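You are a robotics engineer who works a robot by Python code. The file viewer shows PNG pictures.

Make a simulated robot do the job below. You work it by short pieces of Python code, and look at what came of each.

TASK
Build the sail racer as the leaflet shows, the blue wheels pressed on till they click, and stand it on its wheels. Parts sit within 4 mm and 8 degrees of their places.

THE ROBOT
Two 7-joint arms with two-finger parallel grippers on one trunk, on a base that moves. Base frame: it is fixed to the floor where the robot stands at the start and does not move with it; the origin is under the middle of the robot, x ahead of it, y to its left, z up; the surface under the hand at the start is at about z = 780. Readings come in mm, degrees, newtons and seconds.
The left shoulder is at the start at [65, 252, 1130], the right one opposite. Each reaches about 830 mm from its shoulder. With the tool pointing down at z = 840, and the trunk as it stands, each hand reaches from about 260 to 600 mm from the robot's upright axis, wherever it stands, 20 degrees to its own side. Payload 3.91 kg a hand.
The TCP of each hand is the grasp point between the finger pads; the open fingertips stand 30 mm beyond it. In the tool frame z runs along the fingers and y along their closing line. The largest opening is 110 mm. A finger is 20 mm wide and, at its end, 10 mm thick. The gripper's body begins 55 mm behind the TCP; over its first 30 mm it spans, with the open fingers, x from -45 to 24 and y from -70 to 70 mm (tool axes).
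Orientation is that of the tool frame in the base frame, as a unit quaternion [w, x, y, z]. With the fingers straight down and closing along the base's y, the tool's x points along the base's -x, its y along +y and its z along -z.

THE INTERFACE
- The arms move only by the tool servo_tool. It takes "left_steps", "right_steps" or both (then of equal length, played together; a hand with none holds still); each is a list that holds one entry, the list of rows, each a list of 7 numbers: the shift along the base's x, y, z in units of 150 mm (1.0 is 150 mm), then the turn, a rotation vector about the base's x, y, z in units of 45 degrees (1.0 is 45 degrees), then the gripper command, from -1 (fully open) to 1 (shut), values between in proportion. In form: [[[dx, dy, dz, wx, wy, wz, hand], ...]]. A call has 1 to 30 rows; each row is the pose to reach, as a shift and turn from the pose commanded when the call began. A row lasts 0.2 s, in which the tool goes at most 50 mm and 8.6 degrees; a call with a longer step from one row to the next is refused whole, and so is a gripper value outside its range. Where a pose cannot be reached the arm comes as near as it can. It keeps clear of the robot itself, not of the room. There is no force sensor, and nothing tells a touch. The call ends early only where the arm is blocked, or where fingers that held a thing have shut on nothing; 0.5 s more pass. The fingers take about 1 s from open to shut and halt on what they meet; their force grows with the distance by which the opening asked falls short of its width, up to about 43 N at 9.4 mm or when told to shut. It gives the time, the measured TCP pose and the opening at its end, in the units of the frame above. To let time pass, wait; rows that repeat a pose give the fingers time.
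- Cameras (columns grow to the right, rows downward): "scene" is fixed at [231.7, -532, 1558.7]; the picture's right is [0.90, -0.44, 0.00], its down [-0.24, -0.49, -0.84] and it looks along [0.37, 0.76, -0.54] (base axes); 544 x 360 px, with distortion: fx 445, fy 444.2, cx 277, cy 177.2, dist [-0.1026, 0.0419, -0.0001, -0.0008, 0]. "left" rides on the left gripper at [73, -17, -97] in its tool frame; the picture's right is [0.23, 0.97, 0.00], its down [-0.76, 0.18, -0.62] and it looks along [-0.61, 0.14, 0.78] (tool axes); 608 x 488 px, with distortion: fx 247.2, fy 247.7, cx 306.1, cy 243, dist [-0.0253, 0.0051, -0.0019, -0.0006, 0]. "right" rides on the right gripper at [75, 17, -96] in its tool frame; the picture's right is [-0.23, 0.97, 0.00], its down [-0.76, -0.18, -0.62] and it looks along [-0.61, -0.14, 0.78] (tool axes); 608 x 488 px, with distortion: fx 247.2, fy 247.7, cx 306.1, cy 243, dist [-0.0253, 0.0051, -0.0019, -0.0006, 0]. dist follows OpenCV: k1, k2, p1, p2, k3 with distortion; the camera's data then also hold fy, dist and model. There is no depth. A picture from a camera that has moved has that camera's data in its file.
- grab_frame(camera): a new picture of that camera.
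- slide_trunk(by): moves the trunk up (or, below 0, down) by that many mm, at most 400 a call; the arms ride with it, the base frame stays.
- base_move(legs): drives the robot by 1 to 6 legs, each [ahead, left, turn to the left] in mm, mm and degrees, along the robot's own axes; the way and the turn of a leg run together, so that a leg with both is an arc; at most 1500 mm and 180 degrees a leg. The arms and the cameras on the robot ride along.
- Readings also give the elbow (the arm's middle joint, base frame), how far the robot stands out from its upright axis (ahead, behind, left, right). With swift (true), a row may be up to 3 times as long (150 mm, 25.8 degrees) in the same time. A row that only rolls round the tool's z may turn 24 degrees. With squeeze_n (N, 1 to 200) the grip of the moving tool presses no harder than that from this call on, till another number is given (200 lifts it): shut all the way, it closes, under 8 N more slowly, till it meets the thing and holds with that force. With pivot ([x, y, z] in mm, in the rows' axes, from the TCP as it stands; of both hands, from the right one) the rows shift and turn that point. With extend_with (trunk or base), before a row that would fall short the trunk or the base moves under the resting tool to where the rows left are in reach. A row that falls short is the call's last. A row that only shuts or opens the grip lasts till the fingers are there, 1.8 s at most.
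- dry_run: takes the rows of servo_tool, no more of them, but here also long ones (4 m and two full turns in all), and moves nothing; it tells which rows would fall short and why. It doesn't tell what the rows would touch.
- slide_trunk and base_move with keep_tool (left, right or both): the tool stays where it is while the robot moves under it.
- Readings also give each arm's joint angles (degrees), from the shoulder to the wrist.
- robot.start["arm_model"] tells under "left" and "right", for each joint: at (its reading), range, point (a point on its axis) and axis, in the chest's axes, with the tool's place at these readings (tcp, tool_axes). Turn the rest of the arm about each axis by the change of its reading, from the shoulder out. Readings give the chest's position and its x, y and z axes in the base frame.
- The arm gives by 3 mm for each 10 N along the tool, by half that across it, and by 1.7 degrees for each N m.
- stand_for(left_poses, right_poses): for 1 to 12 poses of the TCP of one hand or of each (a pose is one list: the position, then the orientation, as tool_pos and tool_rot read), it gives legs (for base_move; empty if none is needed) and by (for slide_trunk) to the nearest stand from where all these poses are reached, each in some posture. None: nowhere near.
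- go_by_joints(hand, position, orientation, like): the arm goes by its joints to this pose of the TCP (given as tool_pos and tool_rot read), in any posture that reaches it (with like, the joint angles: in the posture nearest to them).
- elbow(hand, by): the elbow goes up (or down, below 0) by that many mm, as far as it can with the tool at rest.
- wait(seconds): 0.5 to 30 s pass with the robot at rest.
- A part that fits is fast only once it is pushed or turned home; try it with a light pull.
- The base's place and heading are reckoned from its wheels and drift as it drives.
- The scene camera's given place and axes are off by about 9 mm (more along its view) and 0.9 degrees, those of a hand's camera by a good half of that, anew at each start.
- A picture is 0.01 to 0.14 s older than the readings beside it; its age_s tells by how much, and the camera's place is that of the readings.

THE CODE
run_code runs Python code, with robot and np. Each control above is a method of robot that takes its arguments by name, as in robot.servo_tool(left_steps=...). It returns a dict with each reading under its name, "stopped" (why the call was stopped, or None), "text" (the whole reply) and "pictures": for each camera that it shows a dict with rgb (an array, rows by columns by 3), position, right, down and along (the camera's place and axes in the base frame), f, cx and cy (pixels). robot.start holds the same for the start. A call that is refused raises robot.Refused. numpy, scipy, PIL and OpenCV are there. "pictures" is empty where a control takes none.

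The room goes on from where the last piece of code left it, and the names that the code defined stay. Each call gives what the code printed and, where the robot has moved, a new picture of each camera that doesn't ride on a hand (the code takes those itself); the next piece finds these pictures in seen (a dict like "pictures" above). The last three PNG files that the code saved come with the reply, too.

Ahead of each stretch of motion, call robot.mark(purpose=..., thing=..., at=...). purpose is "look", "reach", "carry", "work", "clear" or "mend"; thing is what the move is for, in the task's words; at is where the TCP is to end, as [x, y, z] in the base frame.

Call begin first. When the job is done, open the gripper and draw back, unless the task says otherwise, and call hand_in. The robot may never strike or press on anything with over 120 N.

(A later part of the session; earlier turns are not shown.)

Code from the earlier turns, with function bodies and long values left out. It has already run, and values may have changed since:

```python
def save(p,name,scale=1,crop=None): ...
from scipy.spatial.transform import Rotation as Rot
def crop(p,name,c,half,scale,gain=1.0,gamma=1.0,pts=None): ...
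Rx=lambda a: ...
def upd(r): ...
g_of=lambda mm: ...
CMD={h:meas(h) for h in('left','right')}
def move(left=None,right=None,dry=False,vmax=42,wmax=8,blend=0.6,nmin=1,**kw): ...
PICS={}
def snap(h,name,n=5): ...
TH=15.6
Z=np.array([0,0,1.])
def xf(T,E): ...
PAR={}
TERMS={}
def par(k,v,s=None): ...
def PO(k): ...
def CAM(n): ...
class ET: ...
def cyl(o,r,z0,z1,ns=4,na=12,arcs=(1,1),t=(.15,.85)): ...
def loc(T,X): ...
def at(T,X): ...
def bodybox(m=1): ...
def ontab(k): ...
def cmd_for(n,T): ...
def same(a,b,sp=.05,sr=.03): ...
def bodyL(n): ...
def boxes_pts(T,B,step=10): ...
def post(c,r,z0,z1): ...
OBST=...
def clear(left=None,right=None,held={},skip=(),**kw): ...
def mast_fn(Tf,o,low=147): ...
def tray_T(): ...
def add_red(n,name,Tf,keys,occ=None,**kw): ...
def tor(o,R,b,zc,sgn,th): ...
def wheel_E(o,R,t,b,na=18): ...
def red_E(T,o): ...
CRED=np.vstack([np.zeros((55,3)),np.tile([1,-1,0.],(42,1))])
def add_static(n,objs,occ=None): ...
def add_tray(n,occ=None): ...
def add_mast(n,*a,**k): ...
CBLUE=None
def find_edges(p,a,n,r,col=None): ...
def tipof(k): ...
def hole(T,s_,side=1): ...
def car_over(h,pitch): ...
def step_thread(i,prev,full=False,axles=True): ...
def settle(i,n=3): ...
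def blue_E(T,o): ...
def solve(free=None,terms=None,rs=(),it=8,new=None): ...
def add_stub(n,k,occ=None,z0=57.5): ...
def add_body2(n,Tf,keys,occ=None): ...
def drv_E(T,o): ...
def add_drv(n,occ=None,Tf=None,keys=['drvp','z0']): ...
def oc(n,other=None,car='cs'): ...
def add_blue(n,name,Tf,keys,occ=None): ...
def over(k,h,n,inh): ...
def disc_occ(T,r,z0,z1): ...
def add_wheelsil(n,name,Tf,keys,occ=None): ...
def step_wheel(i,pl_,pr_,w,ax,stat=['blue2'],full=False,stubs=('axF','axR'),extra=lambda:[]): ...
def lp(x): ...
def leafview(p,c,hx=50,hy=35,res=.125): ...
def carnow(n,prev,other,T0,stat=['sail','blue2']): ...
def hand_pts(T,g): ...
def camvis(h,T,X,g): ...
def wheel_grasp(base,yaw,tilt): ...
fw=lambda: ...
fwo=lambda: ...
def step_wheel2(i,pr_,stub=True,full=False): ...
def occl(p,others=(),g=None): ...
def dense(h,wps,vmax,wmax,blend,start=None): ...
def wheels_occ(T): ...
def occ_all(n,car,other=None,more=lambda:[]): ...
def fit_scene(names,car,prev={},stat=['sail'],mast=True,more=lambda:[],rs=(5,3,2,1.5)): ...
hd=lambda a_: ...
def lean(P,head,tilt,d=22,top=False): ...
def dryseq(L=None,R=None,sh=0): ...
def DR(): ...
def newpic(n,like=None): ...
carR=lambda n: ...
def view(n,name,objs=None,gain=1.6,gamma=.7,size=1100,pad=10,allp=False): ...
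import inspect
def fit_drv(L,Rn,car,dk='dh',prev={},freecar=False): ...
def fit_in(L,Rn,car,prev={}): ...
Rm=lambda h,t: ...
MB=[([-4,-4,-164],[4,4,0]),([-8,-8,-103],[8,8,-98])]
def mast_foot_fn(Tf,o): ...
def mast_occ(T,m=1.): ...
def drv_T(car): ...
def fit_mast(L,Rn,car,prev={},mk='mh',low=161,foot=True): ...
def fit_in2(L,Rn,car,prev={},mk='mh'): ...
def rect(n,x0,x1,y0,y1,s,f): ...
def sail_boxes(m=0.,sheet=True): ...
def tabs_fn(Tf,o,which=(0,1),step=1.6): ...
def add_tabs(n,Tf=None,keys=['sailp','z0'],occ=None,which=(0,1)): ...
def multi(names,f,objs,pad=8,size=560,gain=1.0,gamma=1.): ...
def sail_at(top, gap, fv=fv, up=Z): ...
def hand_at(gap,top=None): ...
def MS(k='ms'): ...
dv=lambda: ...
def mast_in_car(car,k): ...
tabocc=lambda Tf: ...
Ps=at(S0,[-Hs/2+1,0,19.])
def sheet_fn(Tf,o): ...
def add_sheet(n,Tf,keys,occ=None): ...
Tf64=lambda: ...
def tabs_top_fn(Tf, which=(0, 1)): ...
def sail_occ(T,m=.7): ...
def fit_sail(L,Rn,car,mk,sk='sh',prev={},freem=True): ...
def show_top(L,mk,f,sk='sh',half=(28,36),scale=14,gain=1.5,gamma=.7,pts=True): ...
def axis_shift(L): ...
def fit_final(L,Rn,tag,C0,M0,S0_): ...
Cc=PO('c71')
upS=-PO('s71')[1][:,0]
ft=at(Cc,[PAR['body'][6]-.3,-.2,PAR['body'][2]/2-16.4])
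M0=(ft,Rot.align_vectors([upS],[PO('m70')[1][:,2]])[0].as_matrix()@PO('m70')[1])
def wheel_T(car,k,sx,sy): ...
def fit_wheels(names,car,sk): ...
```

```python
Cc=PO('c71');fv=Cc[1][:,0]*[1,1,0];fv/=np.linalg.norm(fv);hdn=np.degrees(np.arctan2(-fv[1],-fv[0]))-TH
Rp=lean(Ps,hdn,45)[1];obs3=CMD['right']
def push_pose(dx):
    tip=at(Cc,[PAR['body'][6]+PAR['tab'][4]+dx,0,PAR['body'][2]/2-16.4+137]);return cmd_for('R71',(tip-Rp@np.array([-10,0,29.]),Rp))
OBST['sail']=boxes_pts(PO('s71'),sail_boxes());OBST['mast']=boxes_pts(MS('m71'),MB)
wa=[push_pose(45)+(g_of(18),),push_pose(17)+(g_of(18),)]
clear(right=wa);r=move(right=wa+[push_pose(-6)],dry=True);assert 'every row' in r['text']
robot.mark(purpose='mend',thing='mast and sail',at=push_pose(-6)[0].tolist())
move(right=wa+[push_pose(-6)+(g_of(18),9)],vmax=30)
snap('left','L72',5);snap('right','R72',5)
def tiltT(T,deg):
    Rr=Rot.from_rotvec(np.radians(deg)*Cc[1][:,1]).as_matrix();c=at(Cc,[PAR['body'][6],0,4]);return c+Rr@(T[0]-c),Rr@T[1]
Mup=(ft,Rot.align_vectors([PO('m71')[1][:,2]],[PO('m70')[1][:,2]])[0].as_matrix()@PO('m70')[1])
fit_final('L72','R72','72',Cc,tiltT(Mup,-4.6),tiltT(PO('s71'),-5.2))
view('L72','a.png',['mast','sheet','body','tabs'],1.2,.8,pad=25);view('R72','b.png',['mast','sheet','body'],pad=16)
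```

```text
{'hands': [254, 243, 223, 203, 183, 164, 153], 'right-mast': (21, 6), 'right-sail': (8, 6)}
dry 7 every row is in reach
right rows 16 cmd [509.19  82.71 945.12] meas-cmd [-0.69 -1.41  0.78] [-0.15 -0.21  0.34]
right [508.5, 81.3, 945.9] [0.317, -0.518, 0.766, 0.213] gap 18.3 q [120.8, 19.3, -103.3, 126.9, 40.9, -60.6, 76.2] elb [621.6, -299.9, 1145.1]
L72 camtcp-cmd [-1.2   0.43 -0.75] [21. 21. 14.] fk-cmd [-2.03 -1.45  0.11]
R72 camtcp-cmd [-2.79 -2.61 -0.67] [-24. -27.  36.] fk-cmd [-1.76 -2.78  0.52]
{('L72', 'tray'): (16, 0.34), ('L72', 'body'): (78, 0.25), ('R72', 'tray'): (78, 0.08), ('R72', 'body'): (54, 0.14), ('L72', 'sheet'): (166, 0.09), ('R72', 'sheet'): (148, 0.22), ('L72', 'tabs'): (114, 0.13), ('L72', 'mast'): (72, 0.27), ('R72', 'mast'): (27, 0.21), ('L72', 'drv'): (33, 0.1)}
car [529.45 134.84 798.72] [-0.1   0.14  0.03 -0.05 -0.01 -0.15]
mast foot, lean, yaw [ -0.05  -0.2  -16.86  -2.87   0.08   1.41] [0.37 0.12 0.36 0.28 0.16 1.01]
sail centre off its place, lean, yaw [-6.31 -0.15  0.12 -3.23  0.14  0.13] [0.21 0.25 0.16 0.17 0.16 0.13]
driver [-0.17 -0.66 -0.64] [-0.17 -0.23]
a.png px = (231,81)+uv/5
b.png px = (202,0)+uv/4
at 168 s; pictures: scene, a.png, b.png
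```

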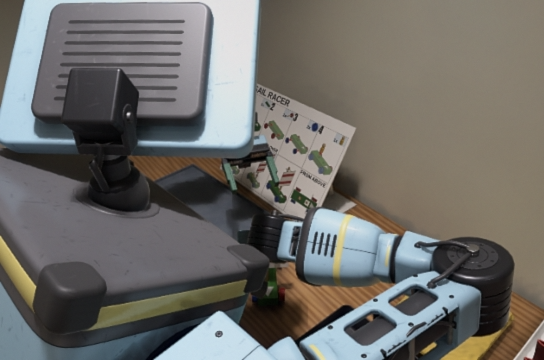

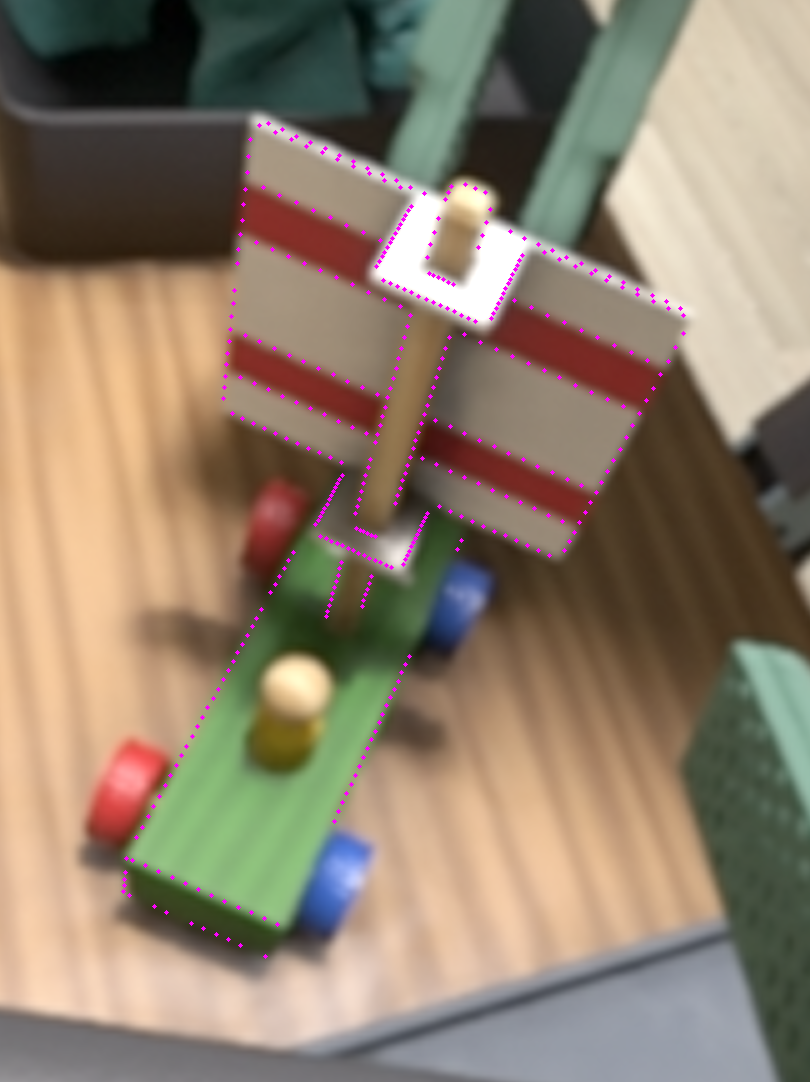

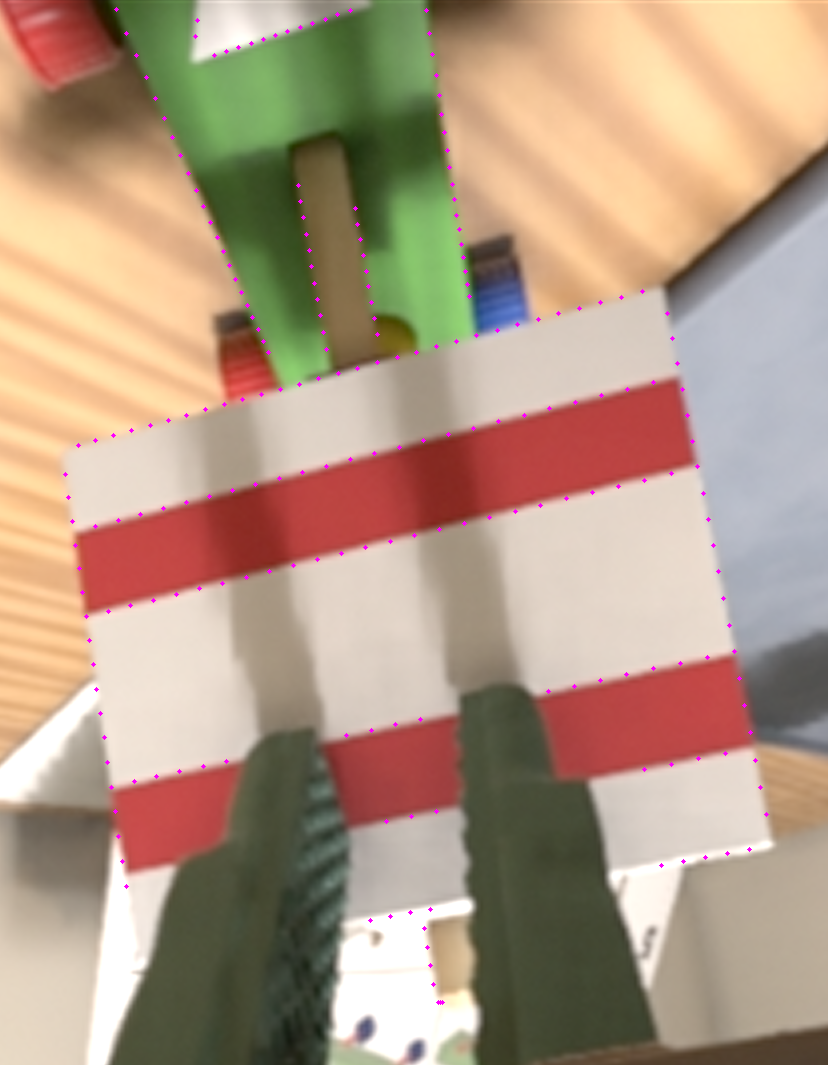

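```python
def tipgap(n,s):
    g=PICS[n]['st']['right_finger_gap']/2+3;return [np.round(loc(PO(s),at(PO('t_'+n),[-10,y,29])),2) for y in(g,-g)]
print(tipgap('R72','s72'))
p0,R0=CMD['right'];pt=p0+10.5*fv
robot.mark(purpose='mend',thing='mast and sail',at=pt.tolist())
move(right=[(pt,R0)],vmax=1.1)
snap('left','L73',5);snap('right','R73',5)
crop(PICS['L73'],'c.png',(312,189),(81,108),5,1.2,.8)
fit_final('L73','R73','73',PO('c72'),tiltT(PO('m72'),3),tiltT(PO('s72'),3.5));print(tipgap('R73','s73'))
view('L73','a.png',['mast','sheet','body','tabs'],1.2,.8,pad=25);view('R73','b.png',['mast','sheet','body'],pad=16)
```

```text
[array([-30.29,  11.28,  -1.53]), array([-30.31, -13.02,  -1.5 ])]
right rows 12 cmd [505.26  72.97 945.12] meas-cmd [-1.06 -0.97  0.18] [-0.15 -0.21  0.34]
right [504.2, 72.0, 945.3] [0.317, -0.518, 0.766, 0.213] gap 18.3 q [120.5, 20.4, -103.2, 129.0, 40.2, -61.6, 76.8] elb [617.4, -304.9, 1144.5]
L73 camtcp-cmd [-1.21  0.43 -0.75] [21. 21. 14.] fk-cmd [-2.03 -1.45  0.11]
R73 camtcp-cmd [-3.11 -0.98  0.31] [-23. -33.  45.] fk-cmd [-2.32 -2.08  0.72]
c.png px = (231,81)+uv/5
{('L73', 'tray'): (16, 0.32), ('L73', 'body'): (90, 0.25), ('R73', 'tray'): (80, 0.07), ('R73', 'body'): (67, 0.15), ('L73', 'sheet'): (165, 0.11), ('R73', 'sheet'): (149, 0.18), ('L73', 'tabs'): (103, 0.15), ('L73', 'mast'): (79, 0.28), ('R73', 'mast'): (27, 0.25), ('L73', 'drv'): (33, 0.13)}
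car [529.44 134.9  798.72] [-0.01  0.06  0.01 -0.05 -0.02  0.04]
mast foot, lean, yaw [ -0.14  -0.2  -16.55   0.23   0.25   3.22] [0.37 0.12 0.26 0.27 0.16 1.  ]
sail centre off its place, lean, yaw [0.63 0.19 0.11 1.17 0.28 0.03] [0.21 0.25 0.14 0.17 0.16 0.12]
driver [-0.35 -0.68 -0.54] [-0.47  0.33]
[array([-31.09,  12.25,  -2.19]), array([-31.16, -12.05,  -2.11])]
a.png px = (231,76)+uv/4
b.png px = (205,0)+uv/4
at 170 s; pictures: scene, c.png, a.png, b.png
```

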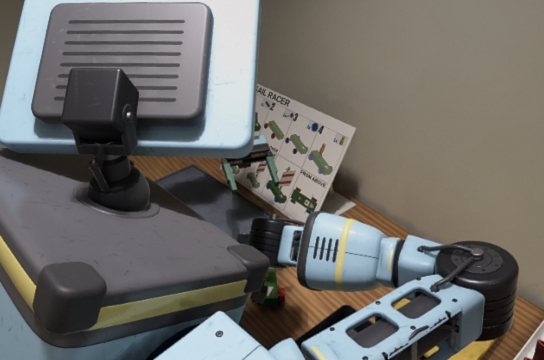

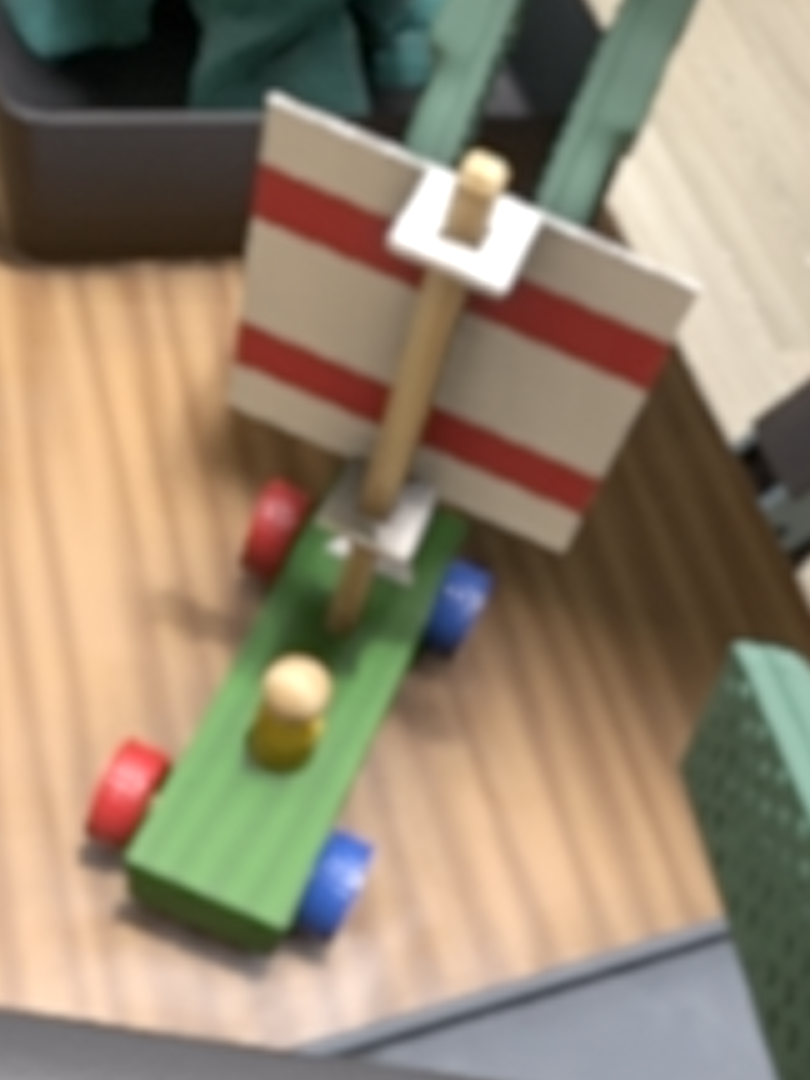

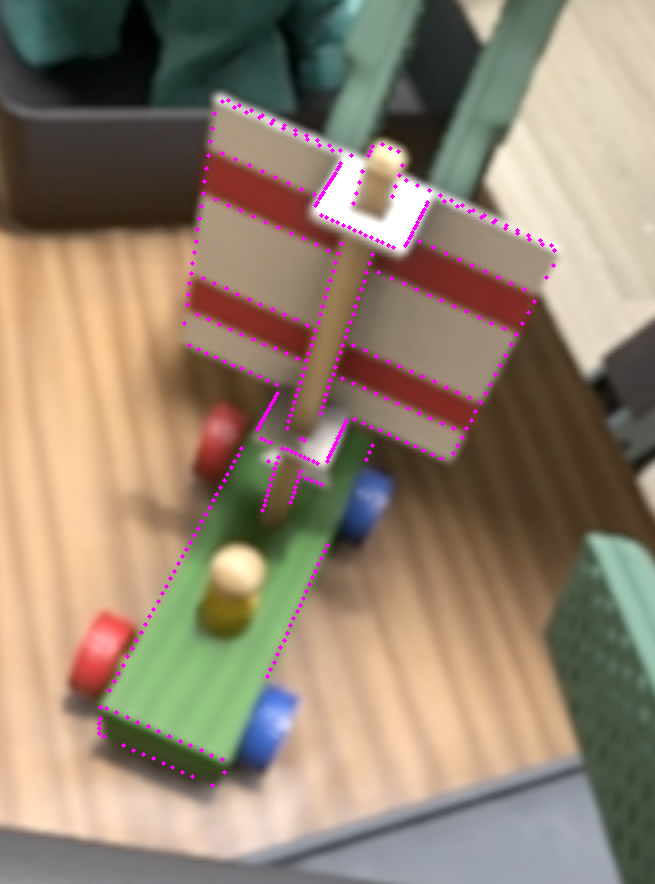

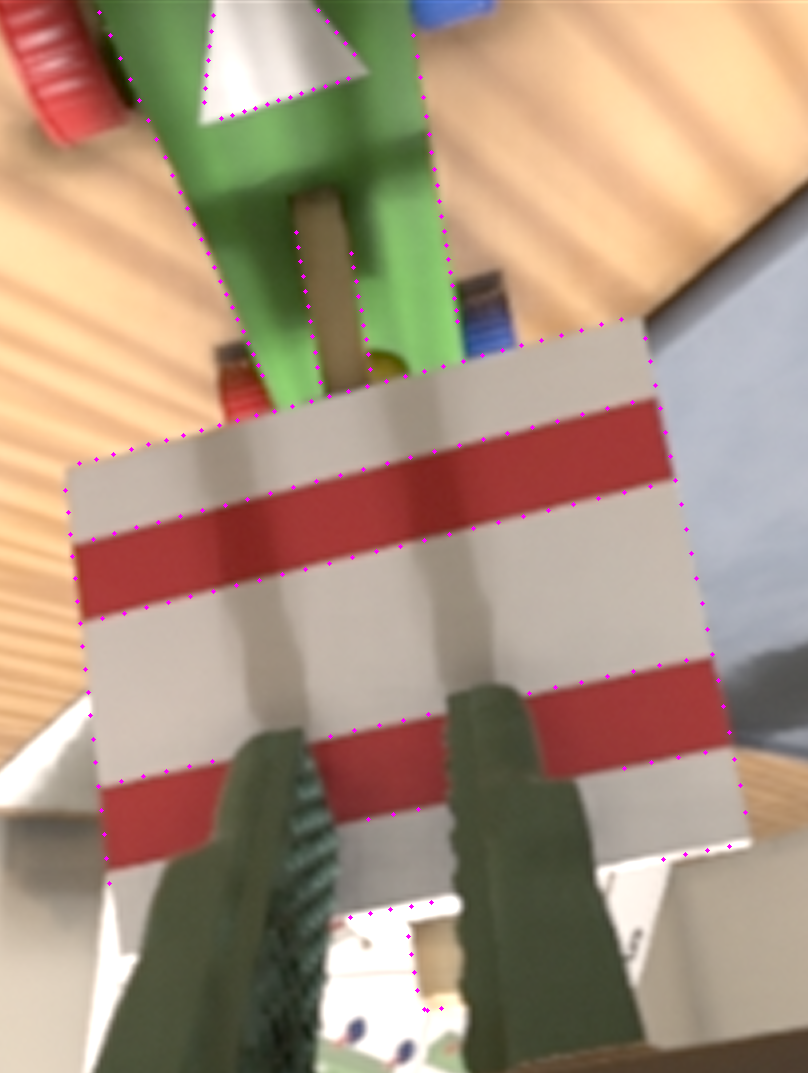

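```python
p0,R0=CMD['right']
wb=[(p0+7*fv,R0,None,5),(p0+40*fv+5*Z,R0,g_of(40)),(obs3[0],obs3[1],g_of(90))]
r=move(right=wb,dry=True);assert 'every row' in r['text']
robot.mark(purpose='clear',thing='sail racer',at=obs3[0].tolist())
move(right=wb,vmax=30)
snap('left','L74',6);snap('right','R74',6)
fit_final('L74','R74','74',PO('c73'),PO('m73'),PO('s73'))
view('L74','a.png',['mast','sheet','body','tabs'],1.2,.8,pad=20);view('R74','b.png',['mast','sheet','body'],pad=16)
```

```text
dry 11 every row is in reach
right rows 12 cmd [531.93 -61.6  986.29] meas-cmd [-1.53 -3.2   1.71] [ 0.33 -0.12  0.19]
right [530.4, -64.8, 988.0] [-0.269, 0.663, -0.642, -0.276] gap 90.2 q [140.0, 52.3, -118.7, 138.6, 75.9, -29.3, 21.6] elb [572.4, -493.5, 1209.7]
L74 camtcp-cmd [-1.56  0.82 -0.21] [19. 26. 10.] fk-cmd [-1.02  0.39 -0.43]
R74 camtcp-cmd [-1.82 -3.65  0.59] [ 22. -24.  22.] fk-cmd [-0.82 -1.74  0.47]
{('L74', 'tray'): (16, 0.35), ('L74', 'body'): (90, 0.18), ('R74', 'tray'): (44, 0.2), ('R74', 'body'): (124, 0.15), ('L74', 'sheet'): (166, 0.12), ('R74', 'sheet'): (196, 0.15), ('L74', 'tabs'): (98, 0.17), ('L74', 'mast'): (79, 0.29), ('R74', 'mast'): (34, 0.22), ('L74', 'drv'): (33, 0.13)}
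car [529.67 134.72 798.62] [ 0.24 -0.18 -0.11  0.02  0.05  0.11]
mast foot, lean, yaw [  0.18  -0.31 -15.88  -0.02   0.2    5.93] [0.37 0.19 0.31 0.28 0.17 1.1 ]
sail centre off its place, lean, yaw [ 0.45 -0.15  0.49  1.04  0.14  0.09] [0.21 0.25 0.15 0.17 0.16 0.13]
driver [-0.39 -0.88 -0.34] [-0.35  0.22]
a.png px = (236,81)+uv/5
b.png px = (263,38)+uv/5
at 173 s; pictures: scene, a.png, b.png
```

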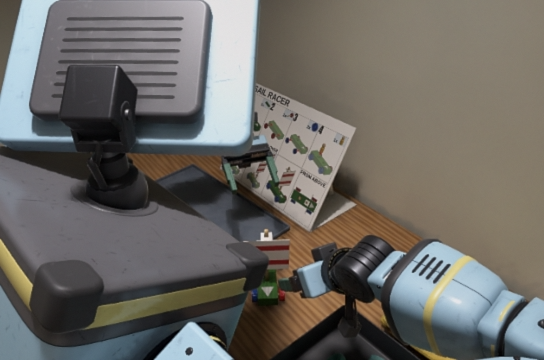

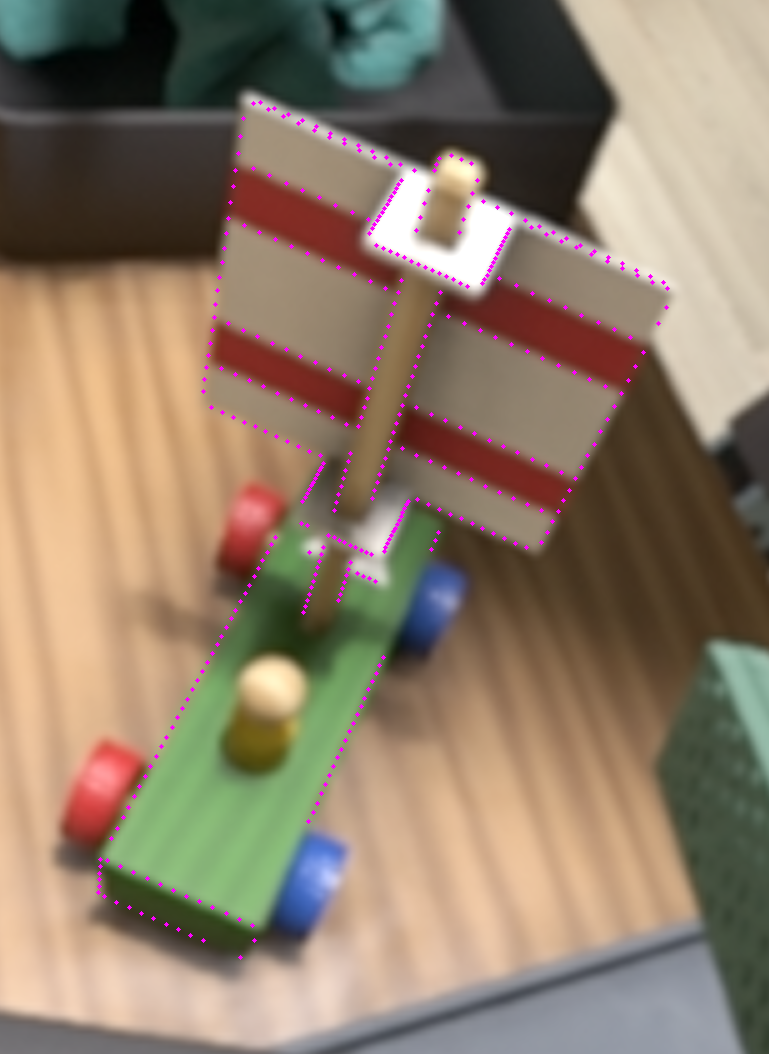

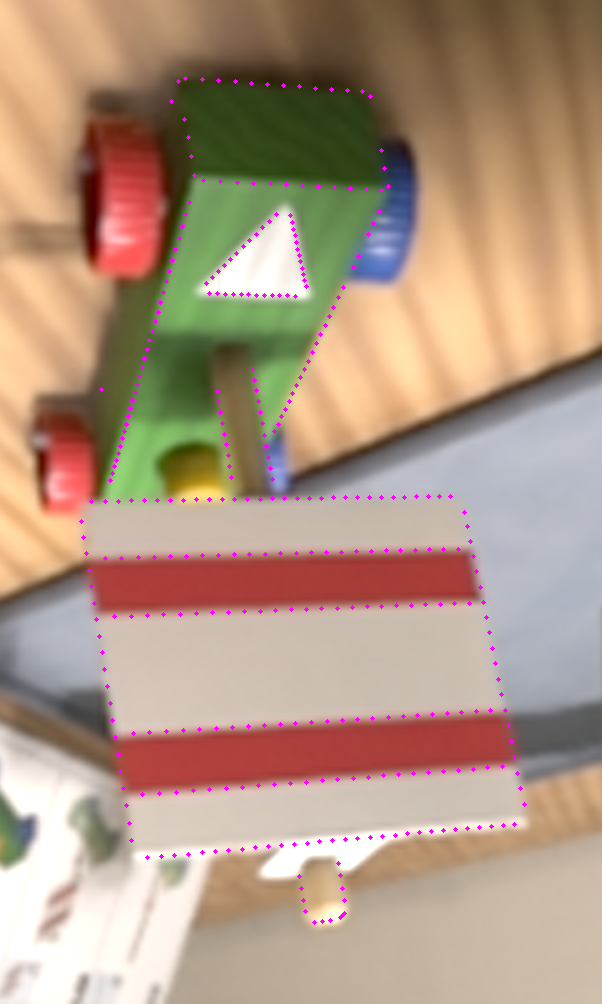

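```python
upd(robot.wait(seconds=4))
snap('left','L75',6);snap('right','R75',6)
fit_final('L75','R75','75',PO('c74'),PO('m73'),PO('s74'));fit_wheels(('L75','R75'),'c75','s75')
save(PICS['L75'],'a.png',2)
```

```text
L75 camtcp-cmd [-1.57  0.94 -0.22] [20. 26.  9.] fk-cmd [-1.02  0.55 -0.47]
R75 camtcp-cmd [-2.03 -2.58  1.01] [ 13. -33.  19.] fk-cmd [-1.16 -1.22  0.24]
{('L75', 'tray'): (17, 0.33), ('L75', 'body'): (89, 0.19), ('R75', 'tray'): (44, 0.19), ('R75', 'body'): (125, 0.15), ('L75', 'sheet'): (167, 0.11), ('R75', 'sheet'): (194, 0.16), ('L75', 'tabs'): (101, 0.2), ('L75', 'mast'): (80, 0.27), ('R75', 'mast'): (34, 0.18), ('L75', 'drv'): (34, 0.13)}
car [529.58 134.71 798.58] [-0.09 -0.01 -0.04 -0.02  0.01 -0.02]
mast foot, lean, yaw [  0.2   -0.47 -15.91   0.09   0.28   6.28] [0.37 0.19 0.32 0.28 0.17 1.09]
sail centre off its place, lean, yaw [ 0.46 -0.15  0.45  1.06  0.13  0.12] [0.21 0.25 0.15 0.17 0.16 0.13]
driver [-0.47 -0.85 -0.25] [-0.4 -0.3]
wFr {'wFr': array([0.11])} [26.18]
wRr {'wRr': array([0.14])} [26.31]
wFb {'wFb': array([0.13])} [23.2]
wRb {'wRb': array([0.15])} [23.46]
at 177 s; pictures: scene, a.png
```

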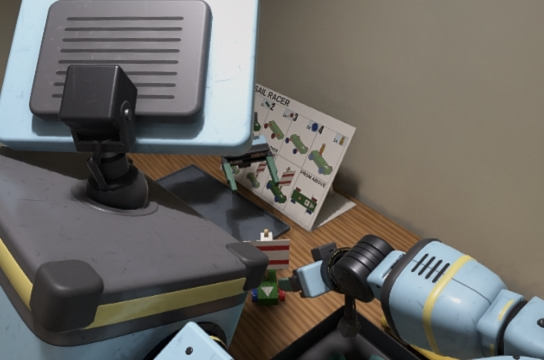

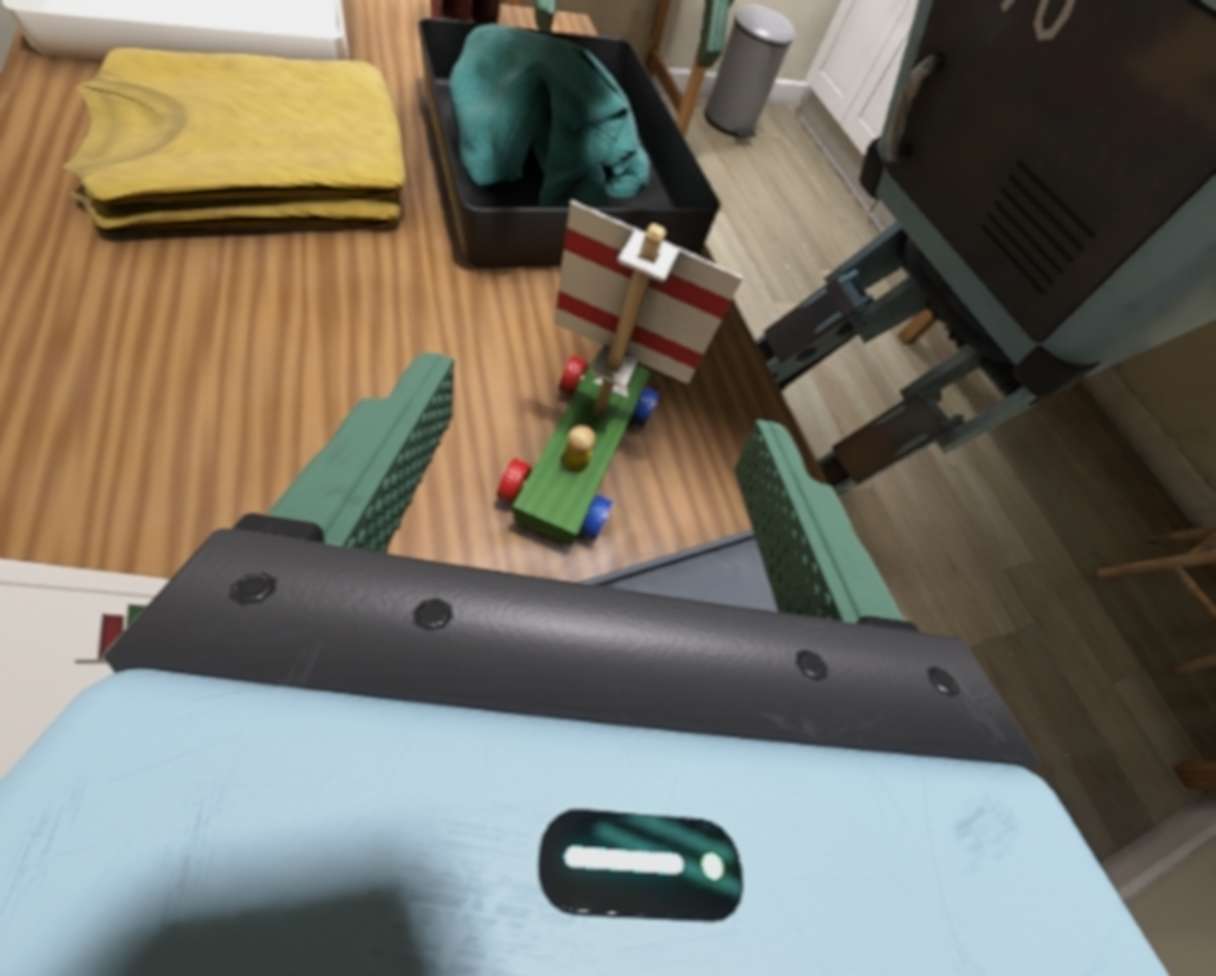

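Request:
hand_in()

```text
Handed in.
```

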